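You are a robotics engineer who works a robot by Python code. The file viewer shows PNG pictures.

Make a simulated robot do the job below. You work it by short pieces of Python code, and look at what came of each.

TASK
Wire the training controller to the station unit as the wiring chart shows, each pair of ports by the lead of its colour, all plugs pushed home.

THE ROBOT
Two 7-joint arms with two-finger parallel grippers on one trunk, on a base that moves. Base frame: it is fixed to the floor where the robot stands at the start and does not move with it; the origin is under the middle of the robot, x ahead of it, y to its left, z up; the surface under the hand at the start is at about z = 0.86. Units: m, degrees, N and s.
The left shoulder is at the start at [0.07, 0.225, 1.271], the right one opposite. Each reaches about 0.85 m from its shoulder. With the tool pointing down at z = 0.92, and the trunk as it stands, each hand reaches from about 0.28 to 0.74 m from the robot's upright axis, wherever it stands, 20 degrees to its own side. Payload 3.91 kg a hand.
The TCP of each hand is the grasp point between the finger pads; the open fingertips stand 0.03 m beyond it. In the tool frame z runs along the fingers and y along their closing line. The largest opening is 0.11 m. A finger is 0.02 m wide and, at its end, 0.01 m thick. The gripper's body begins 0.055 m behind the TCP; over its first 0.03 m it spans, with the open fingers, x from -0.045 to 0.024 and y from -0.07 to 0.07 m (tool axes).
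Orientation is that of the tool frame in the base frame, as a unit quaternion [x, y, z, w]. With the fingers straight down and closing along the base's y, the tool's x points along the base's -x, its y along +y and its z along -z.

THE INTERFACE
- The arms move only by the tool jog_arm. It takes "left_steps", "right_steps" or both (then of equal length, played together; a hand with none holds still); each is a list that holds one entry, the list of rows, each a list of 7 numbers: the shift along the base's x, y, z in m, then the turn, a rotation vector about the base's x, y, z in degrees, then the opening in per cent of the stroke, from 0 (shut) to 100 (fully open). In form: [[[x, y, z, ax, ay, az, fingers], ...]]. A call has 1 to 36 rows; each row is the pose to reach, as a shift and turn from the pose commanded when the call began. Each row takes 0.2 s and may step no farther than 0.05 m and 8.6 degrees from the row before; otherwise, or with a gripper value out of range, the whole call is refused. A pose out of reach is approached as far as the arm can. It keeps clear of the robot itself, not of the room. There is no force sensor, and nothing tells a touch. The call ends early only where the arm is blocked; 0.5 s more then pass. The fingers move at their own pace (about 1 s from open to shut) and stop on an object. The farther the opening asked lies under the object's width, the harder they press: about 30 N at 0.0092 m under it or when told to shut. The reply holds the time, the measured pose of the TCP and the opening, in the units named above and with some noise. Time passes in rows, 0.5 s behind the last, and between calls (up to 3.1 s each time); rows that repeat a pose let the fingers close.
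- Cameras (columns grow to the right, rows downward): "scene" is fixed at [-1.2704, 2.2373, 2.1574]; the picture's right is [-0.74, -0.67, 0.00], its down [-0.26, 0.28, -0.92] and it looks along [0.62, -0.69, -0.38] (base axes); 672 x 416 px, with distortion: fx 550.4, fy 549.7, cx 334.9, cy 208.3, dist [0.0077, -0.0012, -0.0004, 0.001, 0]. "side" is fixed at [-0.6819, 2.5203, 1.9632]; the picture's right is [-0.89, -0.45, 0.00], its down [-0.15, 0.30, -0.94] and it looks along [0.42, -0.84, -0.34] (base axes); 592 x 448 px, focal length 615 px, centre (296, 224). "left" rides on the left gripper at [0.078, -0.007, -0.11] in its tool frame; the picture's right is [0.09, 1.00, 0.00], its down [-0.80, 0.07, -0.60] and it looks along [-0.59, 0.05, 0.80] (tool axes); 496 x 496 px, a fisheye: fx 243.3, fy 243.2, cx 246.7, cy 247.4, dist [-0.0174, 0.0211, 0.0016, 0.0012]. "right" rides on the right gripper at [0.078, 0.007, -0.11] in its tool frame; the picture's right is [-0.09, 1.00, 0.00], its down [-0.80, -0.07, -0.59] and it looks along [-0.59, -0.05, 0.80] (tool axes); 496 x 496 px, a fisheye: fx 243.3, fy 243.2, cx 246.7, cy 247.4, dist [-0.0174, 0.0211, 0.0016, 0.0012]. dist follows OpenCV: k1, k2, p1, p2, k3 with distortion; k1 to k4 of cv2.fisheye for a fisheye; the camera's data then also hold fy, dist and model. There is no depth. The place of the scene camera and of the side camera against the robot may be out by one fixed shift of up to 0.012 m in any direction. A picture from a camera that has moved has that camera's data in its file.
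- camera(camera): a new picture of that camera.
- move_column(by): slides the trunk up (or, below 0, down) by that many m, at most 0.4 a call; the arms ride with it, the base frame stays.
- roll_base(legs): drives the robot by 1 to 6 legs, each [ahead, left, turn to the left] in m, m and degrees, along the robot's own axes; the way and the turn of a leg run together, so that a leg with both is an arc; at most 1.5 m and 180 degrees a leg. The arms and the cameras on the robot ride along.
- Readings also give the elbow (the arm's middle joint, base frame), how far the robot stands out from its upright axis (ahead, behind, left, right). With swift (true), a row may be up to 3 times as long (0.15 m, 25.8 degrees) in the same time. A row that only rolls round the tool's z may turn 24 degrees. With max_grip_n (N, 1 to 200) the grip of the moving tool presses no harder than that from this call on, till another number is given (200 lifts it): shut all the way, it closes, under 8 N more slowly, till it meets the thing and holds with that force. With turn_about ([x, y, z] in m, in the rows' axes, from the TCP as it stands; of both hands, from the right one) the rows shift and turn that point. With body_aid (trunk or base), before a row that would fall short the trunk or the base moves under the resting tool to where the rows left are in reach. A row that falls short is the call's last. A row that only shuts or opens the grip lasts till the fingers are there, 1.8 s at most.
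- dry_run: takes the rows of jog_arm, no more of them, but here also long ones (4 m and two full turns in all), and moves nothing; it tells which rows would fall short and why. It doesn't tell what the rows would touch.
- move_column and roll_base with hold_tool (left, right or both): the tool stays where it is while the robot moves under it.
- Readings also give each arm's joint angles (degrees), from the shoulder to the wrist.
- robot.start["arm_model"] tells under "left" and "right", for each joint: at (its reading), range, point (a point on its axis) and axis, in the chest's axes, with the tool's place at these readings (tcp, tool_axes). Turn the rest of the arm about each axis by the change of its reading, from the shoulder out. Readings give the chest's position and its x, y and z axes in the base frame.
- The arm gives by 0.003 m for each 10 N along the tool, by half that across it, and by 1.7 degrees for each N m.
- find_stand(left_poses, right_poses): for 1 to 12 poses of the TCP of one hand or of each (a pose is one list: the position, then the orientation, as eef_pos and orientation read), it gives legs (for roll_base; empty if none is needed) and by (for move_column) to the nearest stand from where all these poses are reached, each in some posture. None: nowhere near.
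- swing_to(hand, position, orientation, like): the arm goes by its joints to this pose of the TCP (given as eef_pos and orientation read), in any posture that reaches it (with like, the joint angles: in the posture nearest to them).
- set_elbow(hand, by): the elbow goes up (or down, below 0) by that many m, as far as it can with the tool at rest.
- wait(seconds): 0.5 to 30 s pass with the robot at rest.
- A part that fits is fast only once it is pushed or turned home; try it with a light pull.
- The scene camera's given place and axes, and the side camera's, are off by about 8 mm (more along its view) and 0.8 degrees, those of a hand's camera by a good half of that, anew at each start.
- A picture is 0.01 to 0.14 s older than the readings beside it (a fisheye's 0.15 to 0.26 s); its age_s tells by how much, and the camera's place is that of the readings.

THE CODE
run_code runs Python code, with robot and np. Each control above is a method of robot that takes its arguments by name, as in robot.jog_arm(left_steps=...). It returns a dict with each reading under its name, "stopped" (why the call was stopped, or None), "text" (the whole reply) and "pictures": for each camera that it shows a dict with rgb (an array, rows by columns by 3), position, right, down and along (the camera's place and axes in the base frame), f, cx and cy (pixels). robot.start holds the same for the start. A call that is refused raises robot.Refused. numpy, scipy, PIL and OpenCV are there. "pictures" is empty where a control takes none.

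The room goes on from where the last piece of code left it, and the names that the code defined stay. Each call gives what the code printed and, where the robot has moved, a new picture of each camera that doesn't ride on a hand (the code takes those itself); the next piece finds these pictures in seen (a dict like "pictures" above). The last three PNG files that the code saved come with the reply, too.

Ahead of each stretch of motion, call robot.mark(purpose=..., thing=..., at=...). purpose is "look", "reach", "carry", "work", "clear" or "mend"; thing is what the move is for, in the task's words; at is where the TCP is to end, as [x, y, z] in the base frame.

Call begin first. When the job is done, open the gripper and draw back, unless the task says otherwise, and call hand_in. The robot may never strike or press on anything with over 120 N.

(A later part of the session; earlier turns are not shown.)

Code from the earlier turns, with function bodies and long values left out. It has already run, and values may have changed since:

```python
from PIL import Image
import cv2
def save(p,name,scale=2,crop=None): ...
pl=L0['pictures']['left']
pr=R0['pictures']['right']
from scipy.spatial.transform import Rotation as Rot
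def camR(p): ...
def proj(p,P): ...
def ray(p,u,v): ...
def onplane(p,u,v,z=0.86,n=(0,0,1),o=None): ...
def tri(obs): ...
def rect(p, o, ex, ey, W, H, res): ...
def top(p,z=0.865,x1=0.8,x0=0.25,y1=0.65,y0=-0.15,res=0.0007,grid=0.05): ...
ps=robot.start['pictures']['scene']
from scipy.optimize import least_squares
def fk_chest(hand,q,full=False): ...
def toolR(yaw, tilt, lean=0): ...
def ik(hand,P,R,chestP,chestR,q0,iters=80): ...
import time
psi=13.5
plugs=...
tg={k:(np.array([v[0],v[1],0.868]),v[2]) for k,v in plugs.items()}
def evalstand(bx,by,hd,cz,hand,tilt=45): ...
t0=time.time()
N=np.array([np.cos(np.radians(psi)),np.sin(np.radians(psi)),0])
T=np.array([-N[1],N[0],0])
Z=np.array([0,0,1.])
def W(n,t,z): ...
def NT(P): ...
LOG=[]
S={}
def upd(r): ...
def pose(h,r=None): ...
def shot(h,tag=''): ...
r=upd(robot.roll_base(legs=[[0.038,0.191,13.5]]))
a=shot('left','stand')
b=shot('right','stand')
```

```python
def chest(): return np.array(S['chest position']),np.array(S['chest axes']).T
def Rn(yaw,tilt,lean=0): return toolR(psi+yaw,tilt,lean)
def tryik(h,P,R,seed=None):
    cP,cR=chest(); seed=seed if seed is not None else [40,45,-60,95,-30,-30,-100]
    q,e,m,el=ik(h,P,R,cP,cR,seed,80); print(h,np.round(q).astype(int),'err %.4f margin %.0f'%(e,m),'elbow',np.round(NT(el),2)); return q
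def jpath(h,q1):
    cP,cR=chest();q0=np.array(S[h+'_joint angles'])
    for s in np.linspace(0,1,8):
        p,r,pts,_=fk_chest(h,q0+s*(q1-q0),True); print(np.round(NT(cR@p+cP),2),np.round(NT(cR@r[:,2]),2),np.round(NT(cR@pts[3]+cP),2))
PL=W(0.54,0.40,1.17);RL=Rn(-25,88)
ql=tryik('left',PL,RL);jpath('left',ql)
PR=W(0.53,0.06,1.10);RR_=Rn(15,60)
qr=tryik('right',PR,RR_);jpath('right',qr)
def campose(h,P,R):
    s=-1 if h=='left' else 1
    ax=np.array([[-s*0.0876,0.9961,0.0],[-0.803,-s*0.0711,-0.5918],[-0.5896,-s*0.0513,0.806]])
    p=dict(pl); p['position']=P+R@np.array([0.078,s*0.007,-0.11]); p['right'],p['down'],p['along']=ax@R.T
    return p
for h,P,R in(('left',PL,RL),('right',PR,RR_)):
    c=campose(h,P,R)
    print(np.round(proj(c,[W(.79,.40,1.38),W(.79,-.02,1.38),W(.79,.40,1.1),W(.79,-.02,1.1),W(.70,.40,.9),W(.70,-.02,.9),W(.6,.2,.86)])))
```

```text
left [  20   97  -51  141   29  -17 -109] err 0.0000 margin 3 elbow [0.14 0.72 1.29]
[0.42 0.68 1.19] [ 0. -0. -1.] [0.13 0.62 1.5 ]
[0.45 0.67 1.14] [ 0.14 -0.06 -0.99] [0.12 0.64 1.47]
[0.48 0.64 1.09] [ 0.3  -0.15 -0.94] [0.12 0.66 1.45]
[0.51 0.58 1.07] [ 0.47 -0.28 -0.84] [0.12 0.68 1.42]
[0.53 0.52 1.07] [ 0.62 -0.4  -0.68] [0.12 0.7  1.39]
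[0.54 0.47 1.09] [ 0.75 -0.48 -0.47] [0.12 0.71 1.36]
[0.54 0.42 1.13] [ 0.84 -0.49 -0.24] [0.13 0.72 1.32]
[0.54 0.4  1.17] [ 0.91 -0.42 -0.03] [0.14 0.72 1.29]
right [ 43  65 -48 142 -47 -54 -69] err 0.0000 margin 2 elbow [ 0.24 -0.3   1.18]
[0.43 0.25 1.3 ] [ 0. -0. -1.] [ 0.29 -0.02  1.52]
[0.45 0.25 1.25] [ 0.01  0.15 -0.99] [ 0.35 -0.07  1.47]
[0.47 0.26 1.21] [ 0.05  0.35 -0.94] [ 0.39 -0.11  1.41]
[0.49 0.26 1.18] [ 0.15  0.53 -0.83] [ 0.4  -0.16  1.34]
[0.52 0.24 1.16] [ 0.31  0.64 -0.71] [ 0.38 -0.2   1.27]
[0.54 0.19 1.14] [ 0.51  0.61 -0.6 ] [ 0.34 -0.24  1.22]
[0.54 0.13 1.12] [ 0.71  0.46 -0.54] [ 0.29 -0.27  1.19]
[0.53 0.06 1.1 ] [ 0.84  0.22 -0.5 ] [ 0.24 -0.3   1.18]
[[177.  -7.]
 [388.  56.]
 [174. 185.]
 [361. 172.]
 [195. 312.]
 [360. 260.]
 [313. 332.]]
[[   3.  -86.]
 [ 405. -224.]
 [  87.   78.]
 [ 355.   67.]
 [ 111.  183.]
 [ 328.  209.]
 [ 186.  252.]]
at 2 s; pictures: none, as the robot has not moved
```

```python
PL=W(0.57,0.43,1.19);RL=Rn(-27,91)
ql=tryik('left',PL,RL)
PR=W(0.57,0.07,1.04);RR_=Rn(18,55)
qr=tryik('right',PR,RR_,[45,45,-60,110,-30,-50,-90]);jpath('right',qr)
def quat(R): return Rot.from_matrix(R).as_quat().tolist()
robot.mark(purpose='reach',thing='the yellow lead',at=PR.tolist())
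r=upd(robot.swing_to(hand='right',position=PR.tolist(),orientation=quat(RR_),like=qr.tolist()));print(r['text'])
robot.mark(purpose='look',thing='the wiring chart',at=PL.tolist())
r=upd(robot.swing_to(hand='left',position=PL.tolist(),orientation=quat(RL),like=ql.tolist()));print(r['text'])
a=shot('left','chart');b=shot('right','pile')
save(a,'l.png');save(b,'r.png')
```

```text
left [  23   98  -48  134   27   -9 -102] err 0.0000 margin 10 elbow [0.13 0.72 1.3 ]
right [ 43  60 -57 129 -34 -49 -84] err 0.0000 margin 15 elbow [ 0.25 -0.28  1.16]
[0.43 0.25 1.3 ] [ 0. -0. -1.] [ 0.29 -0.02  1.52]
[0.46 0.26 1.25] [ 0.    0.17 -0.99] [ 0.35 -0.06  1.47]
[0.48 0.27 1.2 ] [ 0.03  0.38 -0.92] [ 0.39 -0.11  1.41]
[0.51 0.27 1.17] [ 0.11  0.57 -0.81] [ 0.4  -0.15  1.34]
[0.54 0.26 1.15] [ 0.27  0.68 -0.68] [ 0.39 -0.19  1.27]
[0.57 0.22 1.12] [ 0.47  0.66 -0.59] [ 0.35 -0.22  1.21]
[0.58 0.15 1.08] [ 0.66  0.51 -0.56] [ 0.31 -0.26  1.17]
[0.57 0.07 1.04] [ 0.78  0.25 -0.57] [ 0.25 -0.28  1.16]
time_s: 7.7
left_eef_pos: [0.2558, 0.7621, 1.188]
left_orientation: [-0.117, 0.993, -0.002, -0.001]
left_grip_width: 0.1103
left_joint angles: [5.0, 140.2, -15.2, 105.4, -65.9, 45.7, 106.3]
left_elbow: [-0.0149, 0.6212, 1.4999]
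right_eef_pos: [0.5384, 0.2019, 1.0411]
right_orientation: [0.854, 0.239, 0.445, -0.125]
right_grip_width: 0.1099
right_joint angles: [42.7, 59.0, -56.6, 129.5, -35.4, -51.1, -83.7]
right_elbow: [0.3162, -0.2205, 1.157]
trunk travel left (down, up): [-0.766, 0.174]
robot x, y, heading: [0.0156, 0.1952, 13.4]
stands out: [0.557, 0.265, 0.564, 0.546]
chest position: [0.0194, 0.1968, 1.2714]
chest axes: [[0.9722, 0.234, -0.0029], [-0.234, 0.9722, -0.0007], [0.0027, 0.0014, 1.0]]
time_s: 12.8
left_eef_pos: [0.4544, 0.5522, 1.1902]
left_orientation: [0.696, -0.082, 0.708, 0.086]
left_grip_width: 0.1103
left_joint angles: [21.3, 100.1, -48.2, 133.8, 28.8, -7.8, -101.0]
left_elbow: [-0.0409, 0.7206, 1.3119]
right_eef_pos: [0.5383, 0.2017, 1.041]
right_orientation: [0.854, 0.239, 0.445, -0.125]
right_grip_width: 0.1099
right_joint angles: [42.7, 59.0, -56.6, 129.5, -35.4, -51.1, -83.7]
right_elbow: [0.3162, -0.2205, 1.157]
trunk travel left (down, up): [-0.766, 0.174]
robot x, y, heading: [0.0156, 0.1952, 13.4]
stands out: [0.566, 0.265, 0.596, 0.546]
chest position: [0.0193, 0.1966, 1.2715]
chest axes: [[0.9722, 0.234, -0.0029], [-0.234, 0.9722, -0.0006], [0.0026, 0.0012, 1.0]]
at 13 s; pictures: scene, side, l.png, r.png
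```

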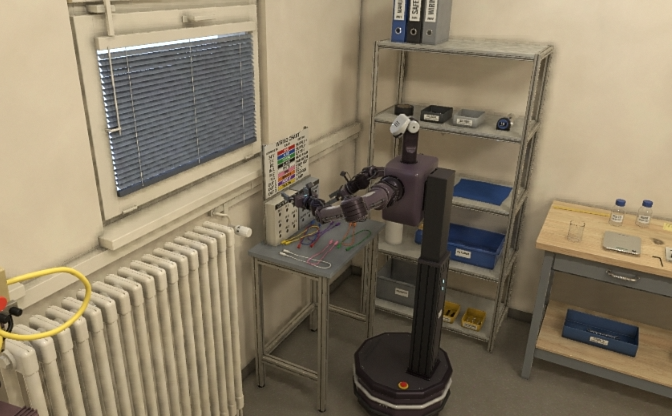

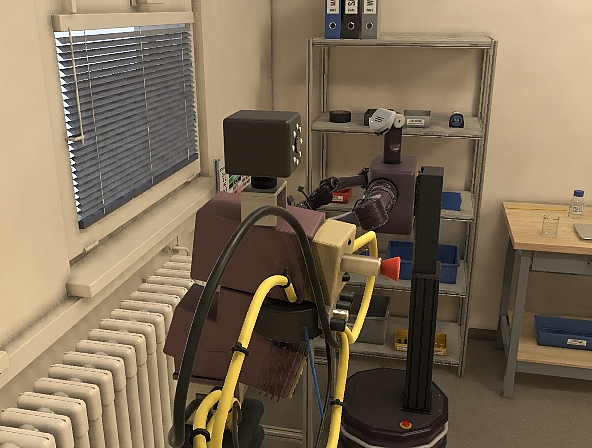

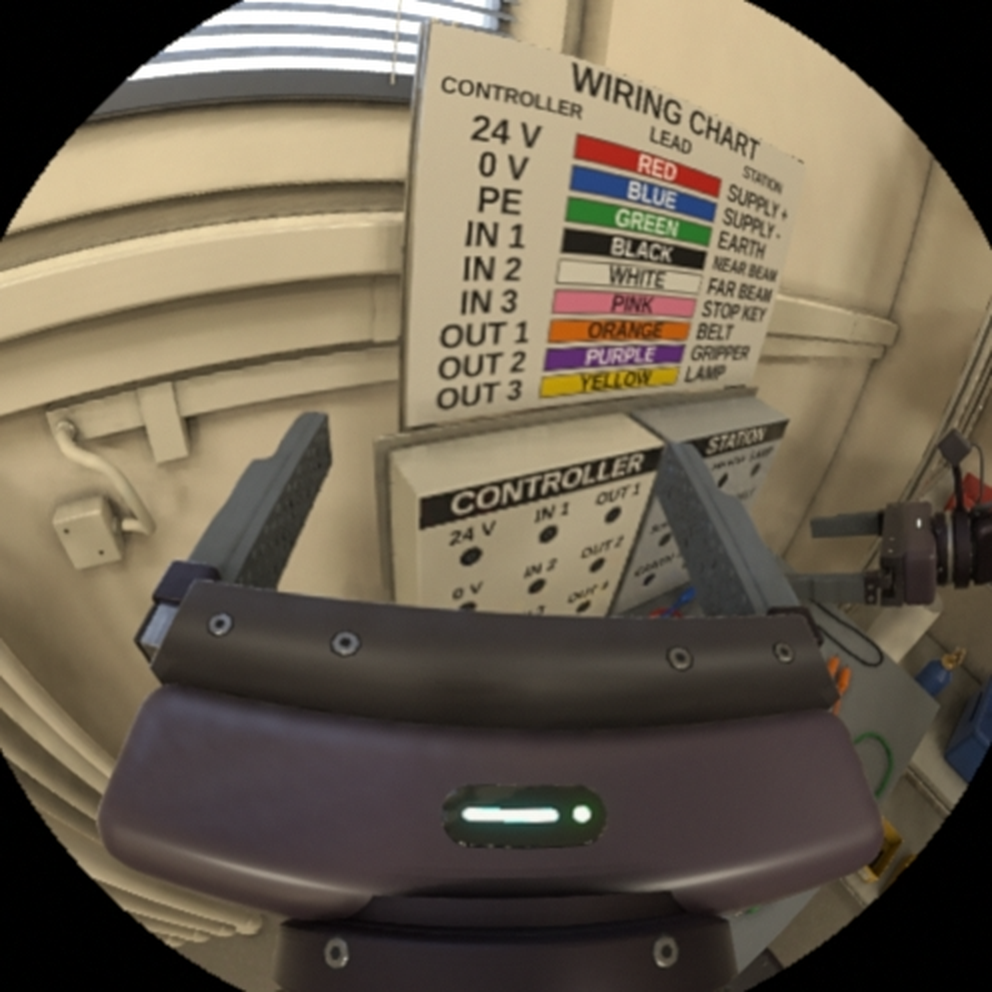

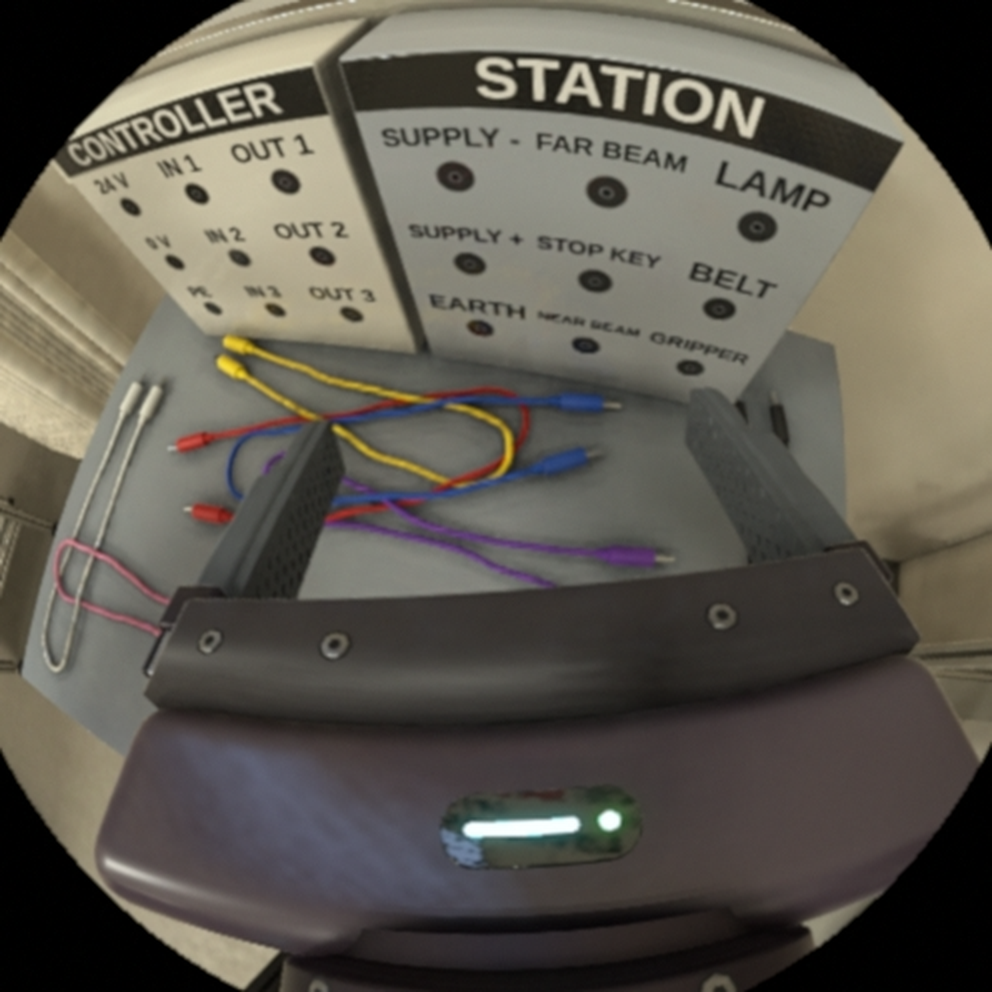

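```python
def shotN(h,tag='',n=4):
    ps_=[robot.camera(camera=h)['pictures'][h] for _ in range(n)]
    p=dict(ps_[-1]); p['rgb']=np.mean([np.asarray(q['rgb'],float) for q in ps_],0)
    for k in('position','right','down','along'): p[k]=np.mean([q[k] for q in ps_],0)
    p['sd']=np.std([np.r_[q['position'],q['along']] for q in ps_],0)
    p['hand']=h;p['tag']=tag;p['S']=dict(S);LOG.append(p);p['id']=len(LOG)-1
    return p
t0=time.time();a=shotN('left','chart',6);b=shotN('right','pile',6);print(time.time()-t0)
print(a['sd'],b['sd'])
for p in LOG:
    P,R=pose(p['hand'],p['S']); print(p['id'],p['hand'],np.round(R.T@(p['position']-P),4),np.round(camR(p)@R,4).tolist())
def front(p,n=0.70,t1=0.43,t0=-0.06,z1=1.11,z0=0.85,res=0.0004):
    return rect(p,W(n,t1,z1),-T,-Z,int((t1-t0)/res),int((z1-z0)/res),res)
Image.fromarray(np.vstack([front(a),front(b)])).save('l.png')
save(b,'r.png',5,(70,130,330,310))
save(b,'s.png',8,(200,60,400,200))
```

```text
6.117128133773804
[0.00000000e+00 1.11022302e-16 0.00000000e+00 1.11022302e-16
 2.77555756e-17 1.11022302e-16] [1.11022302e-16 0.00000000e+00 0.00000000e+00 0.00000000e+00
 0.00000000e+00 0.00000000e+00]
0 left [ 0.0769 -0.0073 -0.1102] [[0.0876, 0.9961, -0.001], [-0.8018, 0.0699, -0.5935], [-0.5912, 0.0529, 0.8047]]
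1 right [ 0.0777  0.0066 -0.1096] [[-0.0884, 0.9961, -0.0004], [-0.8032, -0.0714, -0.5915], [-0.5892, -0.0519, 0.8064]]
2 left [ 0.0764 -0.0066 -0.1111] [[0.0882, 0.9962, 0.0014], [-0.8, 0.0715, -0.5956], [-0.5934, 0.0514, 0.8033]]
3 right [ 0.0771  0.0077 -0.1083] [[-0.088, 0.996, -0.0024], [-0.8001, -0.0721, -0.5956], [-0.5935, -0.0504, 0.8033]]
4 left [ 0.0787 -0.0044 -0.1099] [[0.0902, 0.9959, -0.0007], [-0.8015, 0.0722, -0.5936], [-0.5911, 0.0541, 0.8047]]
5 right [ 0.0772  0.0064 -0.1081] [[-0.0879, 0.9962, -0.0015], [-0.8003, -0.0715, -0.5952], [-0.5931, -0.051, 0.8035]]
6 left [ 0.0787 -0.0044 -0.1099] [[0.0902, 0.9959, -0.0007], [-0.8015, 0.0722, -0.5936], [-0.5911, 0.0541, 0.8047]]
7 right [ 0.0772  0.0064 -0.1081] [[-0.0879, 0.9962, -0.0015], [-0.8003, -0.0715, -0.5952], [-0.5931, -0.051, 0.8035]]
at 13 s; pictures: l.png, r.png, s.png
```

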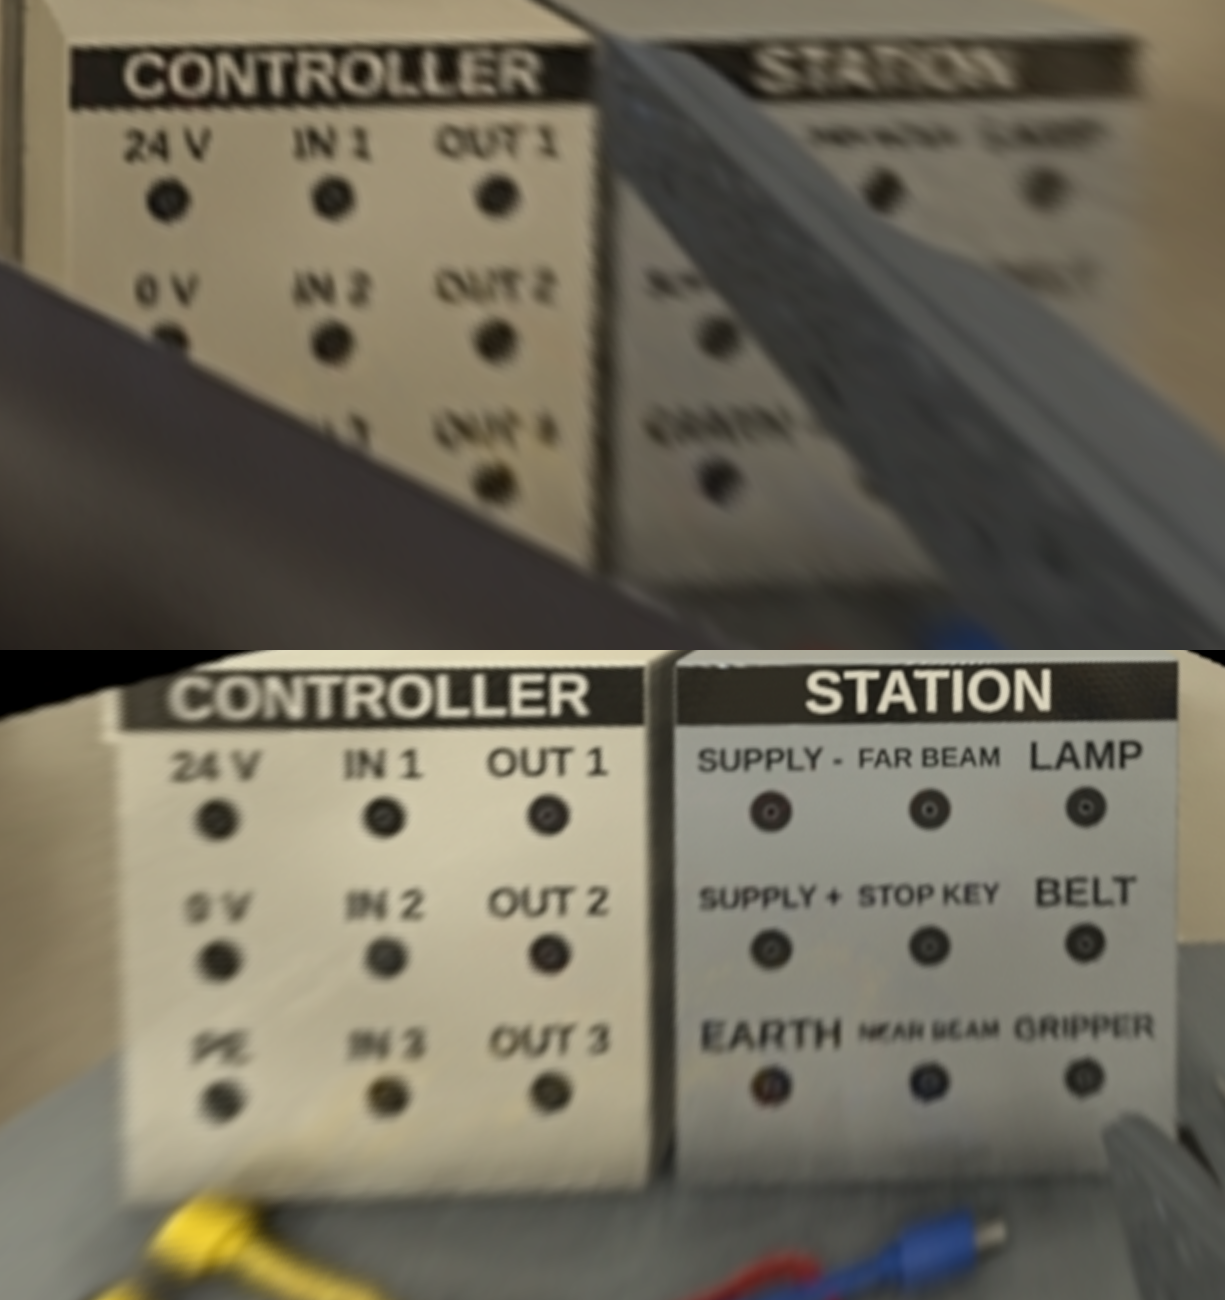

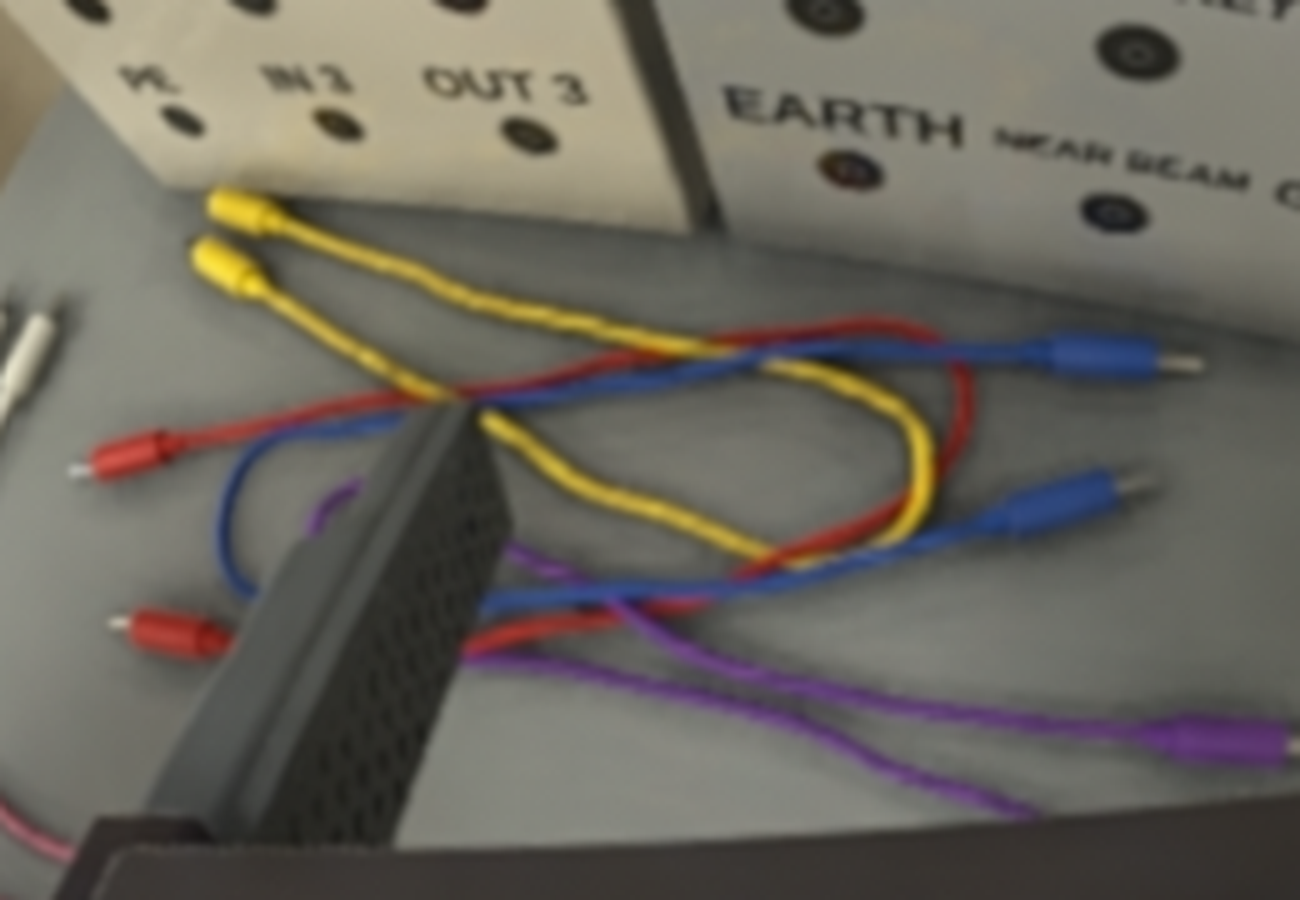

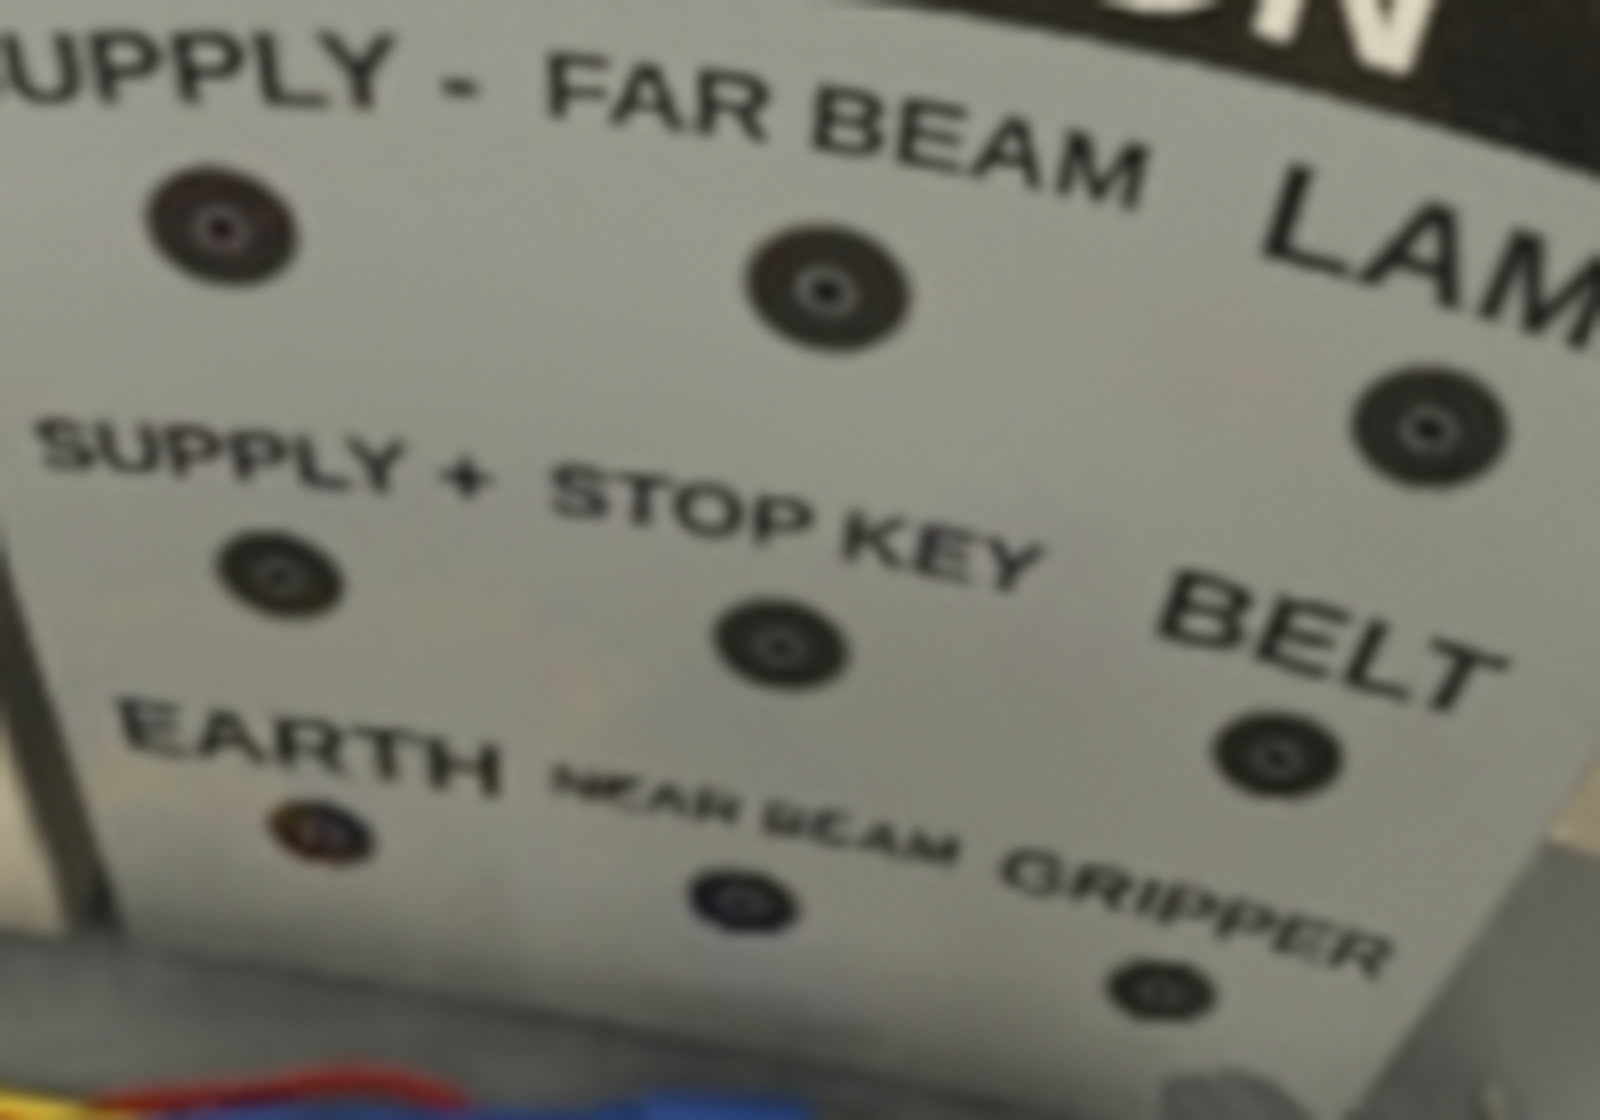

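```python
def gray(p): return np.asarray(p['rgb'],float).mean(2)
def blob(p,u,v,rad):
    # centroid of the dark disc near (u,v); rad = rough larger radius in px
    g=gray(p); k=4; R=int(rad*1.5+3)
    for _ in range(2):
        xs=np.arange(-R*k,R*k+1)/k; X,Y=np.meshgrid(u+xs,v+xs)
        w=cv2.remap(g.astype(np.float32),X.astype(np.float32),Y.astype(np.float32),cv2.INTER_CUBIC)
        c=np.hypot(X-u,Y-v); lo=np.percentile(w[c<rad*0.8],25); hi=np.percentile(w[c>rad*1.2],65)
        m=(w<(lo+hi)/2).astype(np.uint8); nl,lab=cv2.connectedComponents(m)
        ids=lab[(c<rad*0.7)&(m>0)]
        if len(ids)==0: return None
        mm=(lab==np.bincount(ids).argmax()).astype(np.uint8)
        cs,_=cv2.findContours(mm,cv2.RETR_EXTERNAL,cv2.CHAIN_APPROX_NONE); mm=np.zeros_like(mm); cv2.drawContours(mm,cs,-1,1,-1)
        u,v=X[mm>0].mean(),Y[mm>0].mean()
    touch=mm[0].any() or mm[-1].any() or mm[:,0].any() or mm[:,-1].any()
    return u,v,mm.sum()/k/k,touch
man={0:{(0,0):(497,522),(0,1):(497,563),(1,0):(433,529),(1,1):(428,570),(2,0):(373,536),(2,1):(362,575)},
1:{(0,0):(842,433),(0,1):(865,456),(0,2):(891,483),(1,0):(803,444),(1,1):(825,469),(1,2):(849,498),(5,0):(601,504),(4,0):(650,490),(5,1):(609,535),(4,1):(662,520),(4,2):(676,554),(5,2):(619,570)},
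2:{(1,0):(173,522),(1,1):(151,555),(1,2):(126,592),(2,0):(133,518),(2,1):(110,549),(2,2):(86,583),(3,0):(87,512),(3,1):(63,541),(3,2):(38,573)},
3:{(0,0):(617,475),(0,1):(627,505),(0,2):(639,539),(1,0):(563,480),(1,1):(569,510),(1,2):(576,545),(2,0):(509,484),(2,1):(510,514),(2,2):(512,551),(3,0):(433,491),(3,1):(429,522),(3,2):(424,558),(4,0):(383,496),(4,1):(374,526),(4,2):(364,562)},
6:{(0,2):(471,556),(1,2):(548,533),(2,2):(613,514),(1,1):(537,586),(2,1):(597,565),(3,0):(649,580),(5,2):(756,469)},
7:{(0,2):(130,206),(1,2):(197,193),(2,2):(285,181),(3,2):(455,176),(4,2):(606,191),(5,2):(757,226),(0,1):(175,262),(1,1):(239,257),(2,1):(322,256),(3,1):(470,263),(4,1):(595,280),(5,1):(718,308),(0,0):(213,308),(1,0):(275,310),(2,0):(352,314),(3,0):(481,327),(4,0):(585,345),(5,0):(690,367)}}
def portpos(g,c,r):
    n0,t0,z0,dx,dz,gap,yw=g[:7]
    t=(2.5-c)*dx+(gap/2 if c<3 else -gap/2)
    return W(n0-t*np.sin(yw),t0+t*np.cos(yw),z0+r*dz)
G=np.array([0.712,0.183,0.91,0.068,0.058,0.024,0.0])
for i,d in man.items():
    p=LOG[i];p['obs']={}
    for k,(u,v) in d.items():
        rad=0.009*243/np.linalg.norm(portpos(G,*k)-p['position'])
        o=blob(p,u/2-.25,v/2-.25,rad)
        if o and not o[3]: p['obs'][k]=np.array(o[:2])
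    print(i,len(d),len(p['obs']))
def withpose(p,x):
    # correction in the camera's own axes: shift x[:3], turn x[3:]
    q=dict(p);C=camR(p); q['position']=p['position']+C.T@x[:3]; C2=Rot.from_rotvec(x[3:6]).as_matrix().T@C
    q['right'],q['down'],q['along']=C2; return q
def ba(ids,sp=0.0005,sr=0.001,show=True):
    def res(x):
        g=x[:7];he={'left':x[7:13],'right':x[13:19]};out=[]
        for j,i in enumerate(ids):
            p=LOG[i];d=x[19+6*j:25+6*j];q=withpose(p,he[p['hand']]+d)
            ks=list(p['obs']); out.append(((proj(q,[portpos(g,*k) for k in ks])-[p['obs'][k] for k in ks])/0.2).ravel())
        for j,i in enumerate(ids):
            d=x[19+6*j:25+6*j];out.append(np.r_[d[:3]/sp,d[3:]/sr])
        for h in he: out.append(np.r_[he[h][:3]/0.004,he[h][3:]/0.008])
        return np.concatenate(out)
    s=least_squares(res,np.r_[G,np.zeros(12+6*len(ids))],loss='soft_l1',x_scale=0.001)
    cov=np.linalg.inv(s.jac.T@s.jac);sd=np.sqrt(np.diag(cov));x=s.x
    if show:
        print('G',np.round(x[:7],4),np.round(sd[:7],4));print('L',np.round(x[7:13],4),np.round(sd[7:13],4));print('R',np.round(x[13:19],4),np.round(sd[13:19],4))
        k=0
        for j,i in enumerate(ids):
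            n=2*len(LOG[i]['obs']);print(i,'rms px %.2f'%(0.2*np.sqrt(np.mean(s.fun[k:k+n]**2))),np.round(x[19+6*j:25+6*j]*1000,1));k+=n
    return x
x=ba([0,1,2,3,6,7])
x=ba([0,1,2,3,6,7],0.002,0.003)
```

```text
0 6 6
1 12 12
2 9 9
3 15 15
6 7 7
7 18 18
G [0.7118 0.1803 0.9076 0.0687 0.0606 0.0258 0.0107] [0.0015 0.0006 0.0022 0.0001 0.0001 0.0002 0.002 ]
L [-0.0045 -0.0077 -0.0045 -0.0073 -0.0021 -0.0001] [0.0013 0.0015 0.0027 0.0026 0.0017 0.0021]
R [-0.0072  0.0005  0.0042 -0.0107  0.0008  0.0118] [0.0009 0.0009 0.0028 0.0016 0.0012 0.0019]
0 rms px 0.08 [ 6.6  0.8 -0.  -1.5  2.5 -0.7]
1 rms px 0.04 [ 0.5 -0.1  0.1 -0.1  0.6 -0.6]
2 rms px 0.08 [-0.4 -0.3 -0.1  0.3 -0.7  2.1]
3 rms px 0.09 [-5.4 -0.2 -0.9  0.5 -2.4  1.6]
6 rms px 0.06 [-0.3 -0.3  0.1  0.6 -0.4 -0.4]
7 rms px 0.09 [ 0.1  0.3  0.7 -0.5  0.4 -0.2]
G [0.7114 0.1806 0.9081 0.0687 0.0606 0.0259 0.011 ] [0.0026 0.0015 0.0034 0.0003 0.0003 0.0003 0.003 ]
L [-0.0037 -0.0068 -0.0047 -0.0066 -0.0007 -0.0007] [0.0023 0.0019 0.004  0.0031 0.0027 0.0032]
R [-0.0075  0.0004  0.0031 -0.0105  0.0006  0.0114] [0.0018 0.0015 0.0039 0.0023 0.0022 0.0032]
0 rms px 0.04 [ 5.5  0.5 -0.7 -0.6  2.1 -2.5]
1 rms px 0.03 [ 0.9 -0.2  0.7 -0.7  1.  -0.7]
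2 rms px 0.05 [-1.9 -0.5 -0.3 -0.4 -1.2  4. ]
3 rms px 0.06 [-5.3 -0.4 -1.3  0.1 -1.4  2.6]
6 rms px 0.05 [-1.5 -0.9  0.2  0.3 -0.7 -0.6]
7 rms px 0.08 [ 0.2  0.7  1.3 -0.3  0.4 -0.4]
at 13 s; pictures: none, as the robot has not moved
```

```python
G=x[:7].copy(); HE={'left':x[7:13].copy(),'right':x[13:19].copy()}
def pnp(p,sp=0.003,sr=0.005):
    ks=list(p['obs']);X=np.array([portpos(G,*k) for k in ks]);U=np.array([p['obs'][k] for k in ks]);he=HE[p['hand']]
    f=lambda d:np.r_[((proj(withpose(p,he+d),X)-U)/0.15).ravel(),d[:3]/sp,d[3:]/sr]
    s=least_squares(f,np.zeros(6),loss='soft_l1',x_scale=0.001); q=withpose(p,he+s.x); q['d']=s.x;q['rms']=0.15*np.sqrt(np.mean(s.fun[:-6]**2)); return q
def topn(p,z=0.867,n1=0.80,n0=0.32,t1=0.52,t0=-0.16,res=0.0005,grid=0.05):
    Wd=int((t1-t0)/res);H=int((n1-n0)/res)
    im=rect(p,W(n1,t1,z),-T,-N,Wd,H,res)
    for a in np.arange(np.ceil(n0/grid)*grid,n1,grid):
        v=int(round((n1-a)/res)); cv2.putText(im,'%.2f'%a,(2,v+4),0,0.4,(0,255,255),1)
        for b in np.arange(np.ceil(t0/grid)*grid,t1,grid):
            cv2.circle(im,(int(round((t1-b)/res)),v),1,(0,255,255),-1)
    for b in np.arange(np.ceil(t0/grid)*grid,t1,grid):
        cv2.putText(im,'%.2f'%b,(int(round((t1-b)/res))-14,12),0,0.4,(0,255,255),1)
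    return im
Q={i:pnp(LOG[i]) for i in [0,1,2,3,6,7]}
def tr(*o): 
    X,e=tri([(Q[i],u/2-.25,v/2-.25) for i,u,v in o]); return np.round(NT(X),4),np.round(np.abs(e).max(),1)
print('redA',tr((0,470,417),(2,203,434),(3,604,386),(7,191,442),(1,826,355)))
print('redB',tr((0,414,379),(2,163,396),(3,567,349),(7,208,513),(1,795,327)))
print('whiteA',tr((0,549,433),(2,262,449),(3,662,403),(7,150,405),(1,865,363)))
print('purpleA',tr((1,587,411),(3,328,407),(7,635,556),(0,189,458)))
print('panel corner',tr((0,533,495),(1,846,413),(3,639,457),(7,205,335)))
Image.fromarray(topn(Q[7])).save('l.png');Image.fromarray(topn(Q[3])).save('r.png');Image.fromarray(topn(Q[1])).save('s.png')
```

```text
redA (array([0.6034, 0.3551, 0.8707]), np.float64(0.7))
redB (array([0.554 , 0.3089, 0.8693]), np.float64(0.8))
whiteA (array([0.6294, 0.4302, 0.8692]), np.float64(3.5))
purpleA (array([0.5948, 0.0102, 0.8715]), np.float64(1.7))
panel corner (array([0.7111, 0.4055, 0.8662]), np.float64(1.5))
at 13 s; pictures: l.png, r.png, s.png
```

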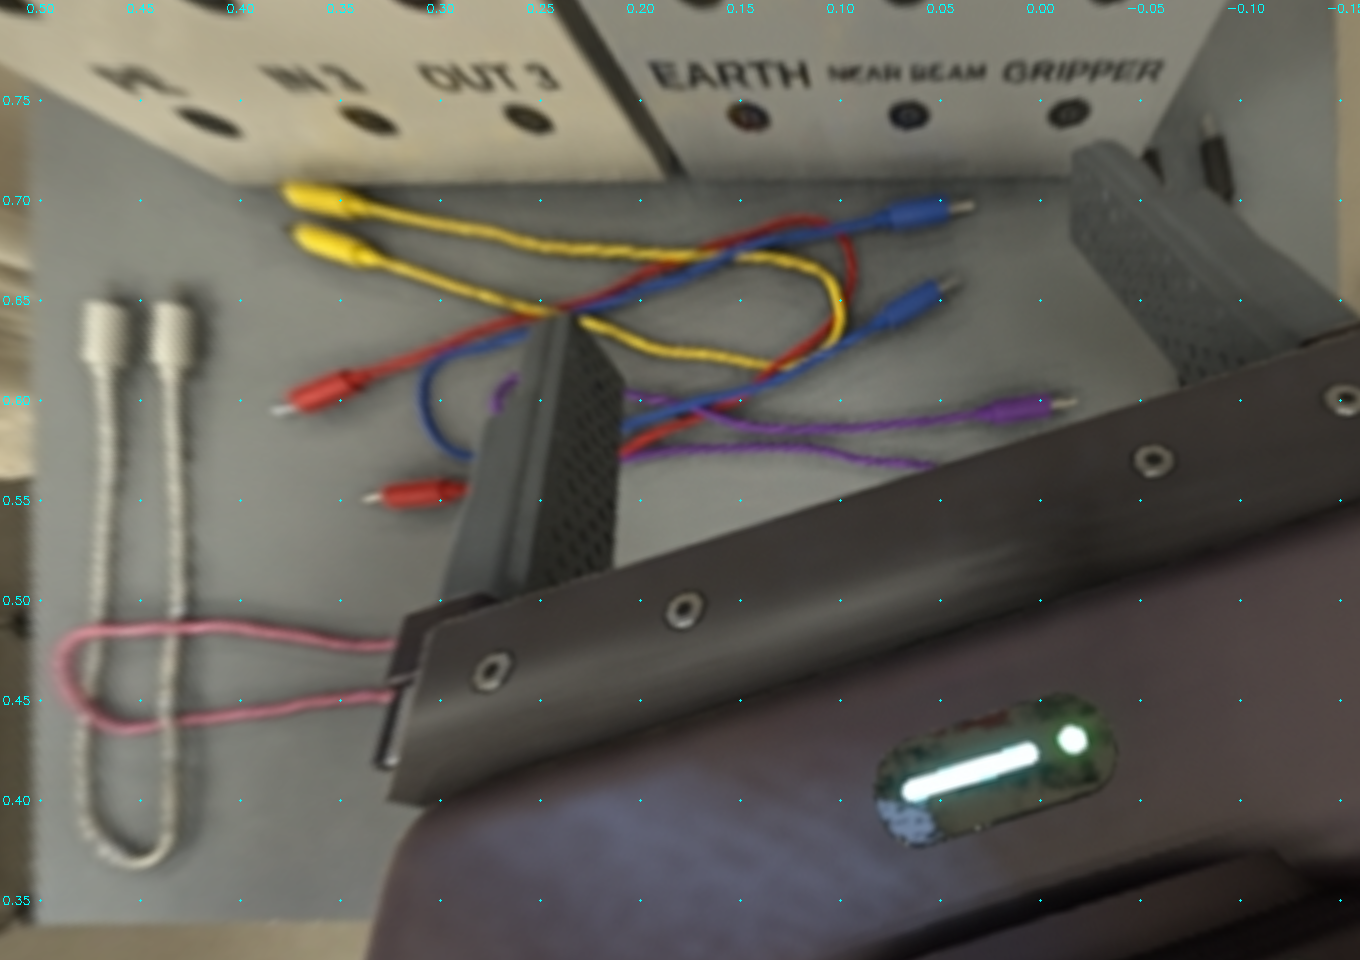

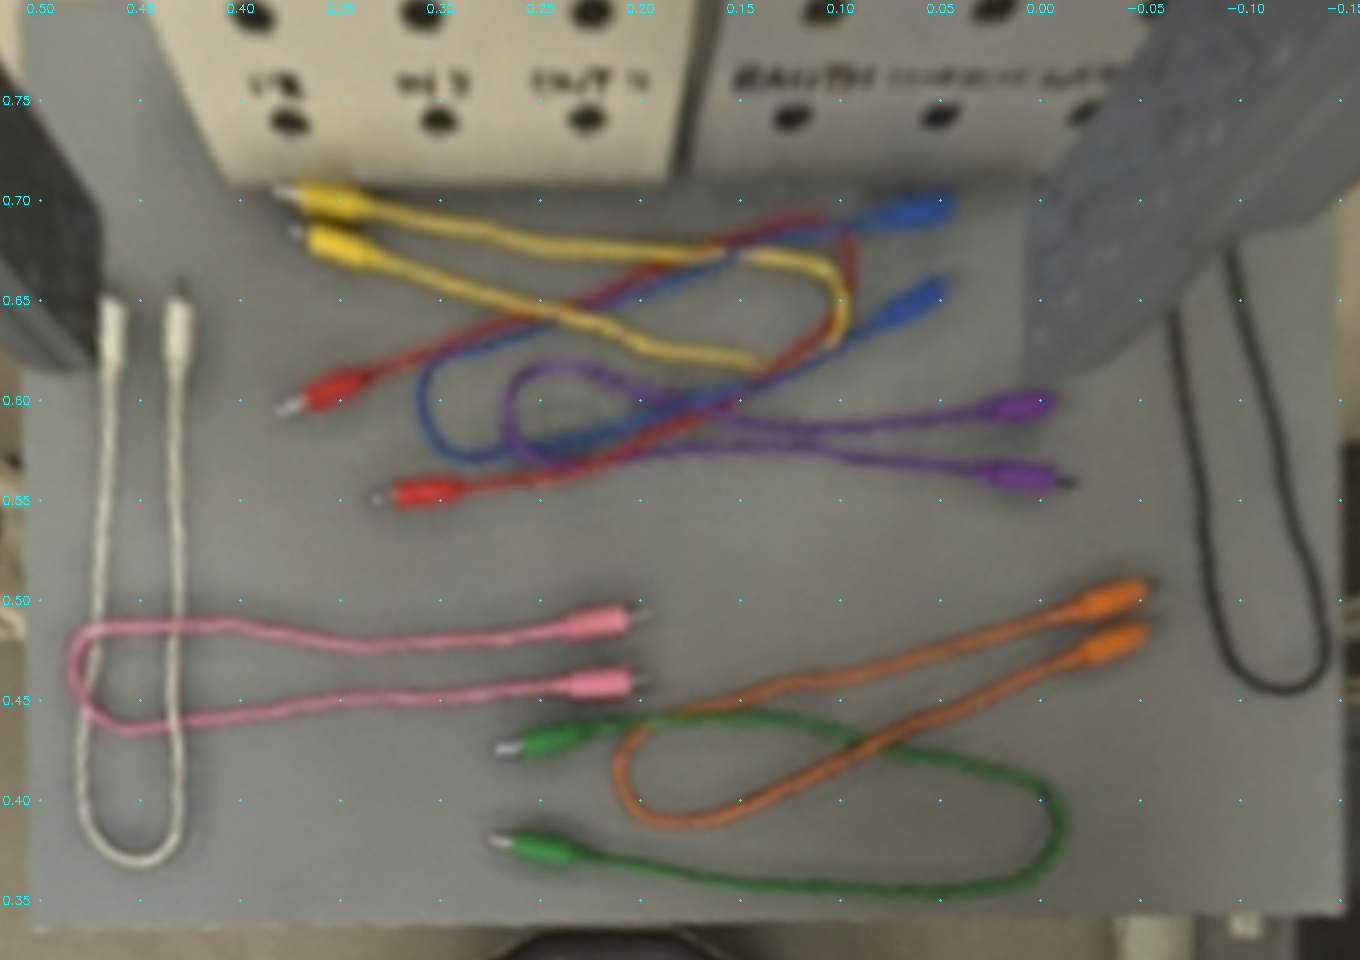

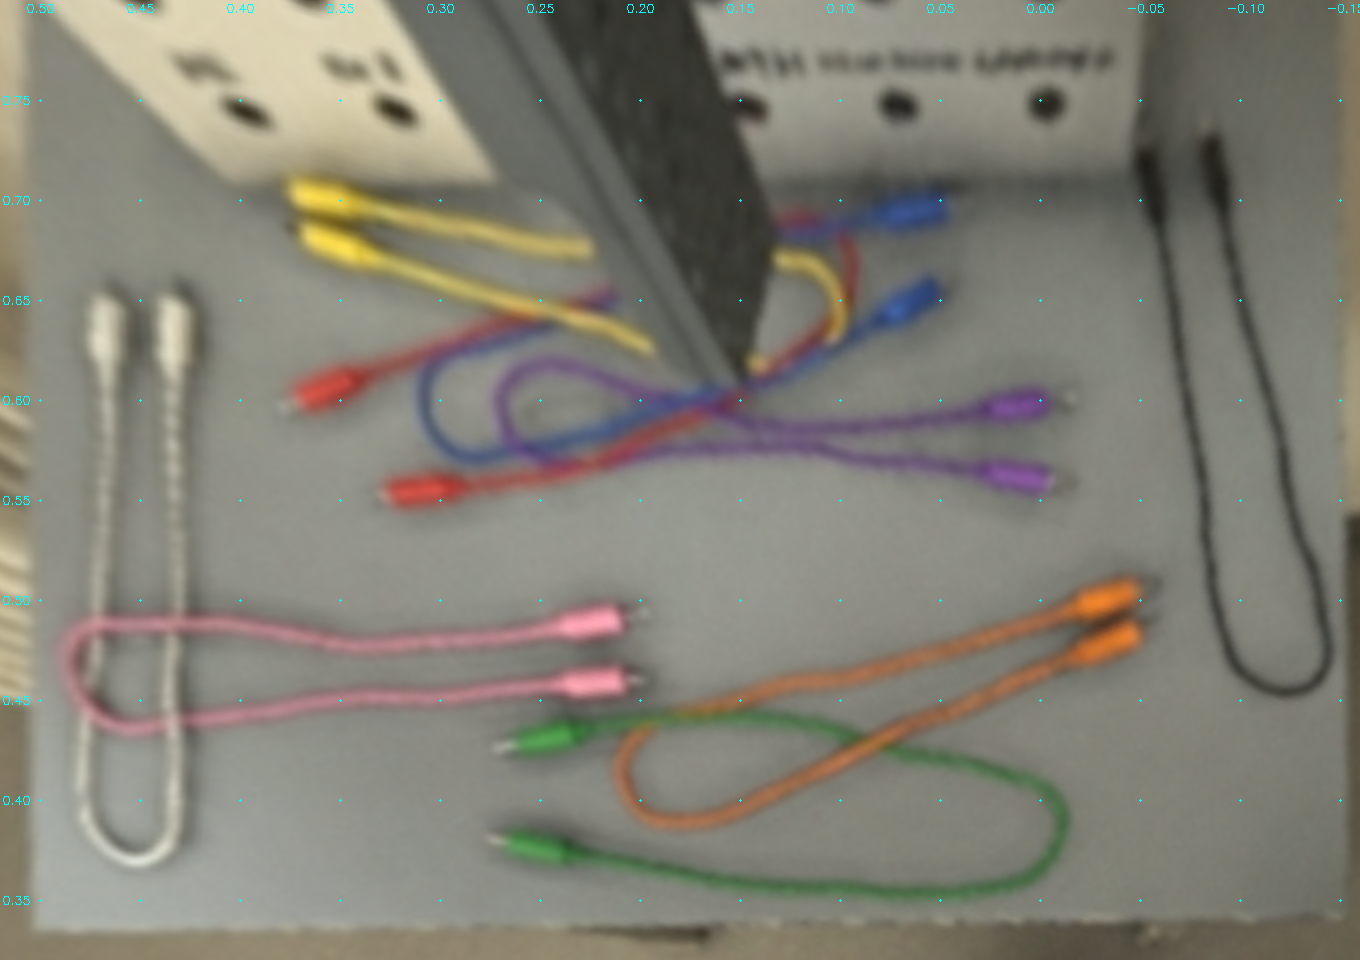

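```python
from scipy.interpolate import PchipInterpolator
GP=np.array([-0.0058,0,0.0258])
def toPR(v):
    R=Rn(v[3],v[4],v[5]); return W(*v[:3])-R@GP,R
def tov(P,R):
    Rl=Rot.from_euler('z',-psi,degrees=True).as_matrix()@R
    # Rl = Rz(yaw) Rx(lean) R0(tilt); tool y of R0 is -y
    y=-Rl[:,1]; lean=np.degrees(np.arcsin(np.clip(y[2],-1,1))); yaw=np.degrees(np.arctan2(-y[0],y[1]))
    R0=(Rot.from_euler('z',yaw,degrees=True)*Rot.from_euler('x',lean,degrees=True)).inv().as_matrix()@Rl
    tilt=np.degrees(np.arctan2(R0[0,2],-R0[2,2]))
    return np.r_[NT(P+R@GP),yaw,tilt,lean]
CMD={'left':np.r_[tov(PL,RL),0.11],'right':np.r_[tov(PR,RR_),0.11]}
def meas(h): return np.r_[tov(*pose(h)),S[h+'_grip_width']]
def plan(h,wps,v=0.036,w=7.5,nmin=1,nrows=None):
    V=np.array([CMD[h]]+[np.array(x,float) for x in wps])
    def cost(A):
        d=np.diff(A,axis=0); return np.maximum(np.linalg.norm(d[:,:3],axis=1)/v,np.linalg.norm(d[:,3:6],axis=1)/w)
    s=np.r_[0,np.cumsum(np.maximum(cost(V),1e-3))]
    f=PchipInterpolator(s,V); ss=np.linspace(0,s[-1],400); D=f(ss)
    c=np.r_[0,np.cumsum(cost(D)+1e-9)]; Lc=c[-1]
    n=nrows or max(nmin,int(np.ceil(Lc+(1.6 if Lc>1.5 else 0))))
    while True:
        sp=np.ones(n)
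        if n>=3: sp[0]=0.55;sp[-1]=0.35
        if n>=5: sp[-2]=0.7;sp[1]=0.9
        out=f(np.interp(np.cumsum(sp)/sp.sum()*Lc,c,ss)); out[-1]=V[-1]
        prs=[toPR(CMD[h])]+[toPR(o) for o in out]
        ok=all(np.linalg.norm(a[0]-b[0])<0.049 and np.degrees(Rot.from_matrix(a[1]@b[1].T).magnitude())<8.5 for a,b in zip(prs,prs[1:]))
        if ok: return out
        n+=1
def rows(h,out):
    P0,R0=toPR(CMD[h]); rs=[]
    for o in out:
        P,R=toPR(o); rs.append([*(P-P0),*np.degrees(Rot.from_matrix(R@R0.T).as_rotvec()),float(np.clip(o[6]/0.11*100,0,100))])
    return [[[float(a) for a in r] for r in rs]]
def fmt(v): return '[%.4f %.4f %.4f | %.1f %.1f %.1f | %.4f]'%tuple(v)
def run(outs,verbose=True,**kw):
    n=max(len(o) for o in outs.values())
    outs={h:np.vstack([o]+[o[-1:]]*(n-len(o))) for h,o in outs.items()}
    r=upd(robot.jog_arm(**{h+'_steps':rows(h,o) for h,o in outs.items()},**kw))
    for h,o in outs.items():
        CMD[h]=o[-1].copy()
        if verbose: print(h,n,'rows cmd',fmt(CMD[h]),'meas',fmt(meas(h)),'q',np.round(S[h+'_joint angles']).astype(int).tolist())
    if r['stopped']: print('STOPPED',r['stopped'],r['text'])
    return r
def dry(h,out):
    r=robot.dry_run(**{h+'_steps':rows(h,out)}); return r['text']
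def mark(purpose,thing,v): robot.mark(purpose=purpose,thing=thing,at=[float(a) for a in np.round(toPR(v)[0],4)])
def go(h,wps,purpose=None,thing=None,v=0.036,w=7.5,nmin=1,**kw):
    out=plan(h,wps,v,w,nmin)
    if purpose: mark(purpose,thing,out[-1])
    return run({h:out},**kw)
print(fmt(CMD['right']),fmt(meas('right')));print(fmt(CMD['left']),fmt(meas('left')))
tgt=[0.690,-0.092,0.905,11,45,0,0.022]
print(dry('right',plan('right',[[0.64,-0.06,0.96,13,48,0,0.03],tgt])))
go('right',[[0.64,-0.06,0.96,13,48,0,0.03],tgt],'reach','the black lead')
b=shotN('right','hover blackB',3); save(b,'r.png')
P,R=pose('right');print(np.round(R.T@(b['position']-P),4))
```

```text
[0.5869 0.0755 1.0205 | 18.0 55.0 -0.0 | 0.1100] [0.5875 0.0759 1.0215 | 17.8 55.1 0.0 | 0.1099]
[0.5931 0.4182 1.1847 | -27.0 91.0 -0.0 | 0.1100] [0.5938 0.4190 1.1849 | -27.1 91.0 -0.2 | 0.1103]
every row is in reach
right 9 rows cmd [0.6900 -0.0920 0.9050 | 11.0 45.0 0.0 | 0.0220] meas [0.6898 -0.0940 0.9059 | 10.9 45.0 0.0 | 0.0269] q [41, 60, -56, 96, -31, -27, -96]
[ 0.0799  0.0048 -0.1089]
at 15 s; pictures: scene, side, r.png
```

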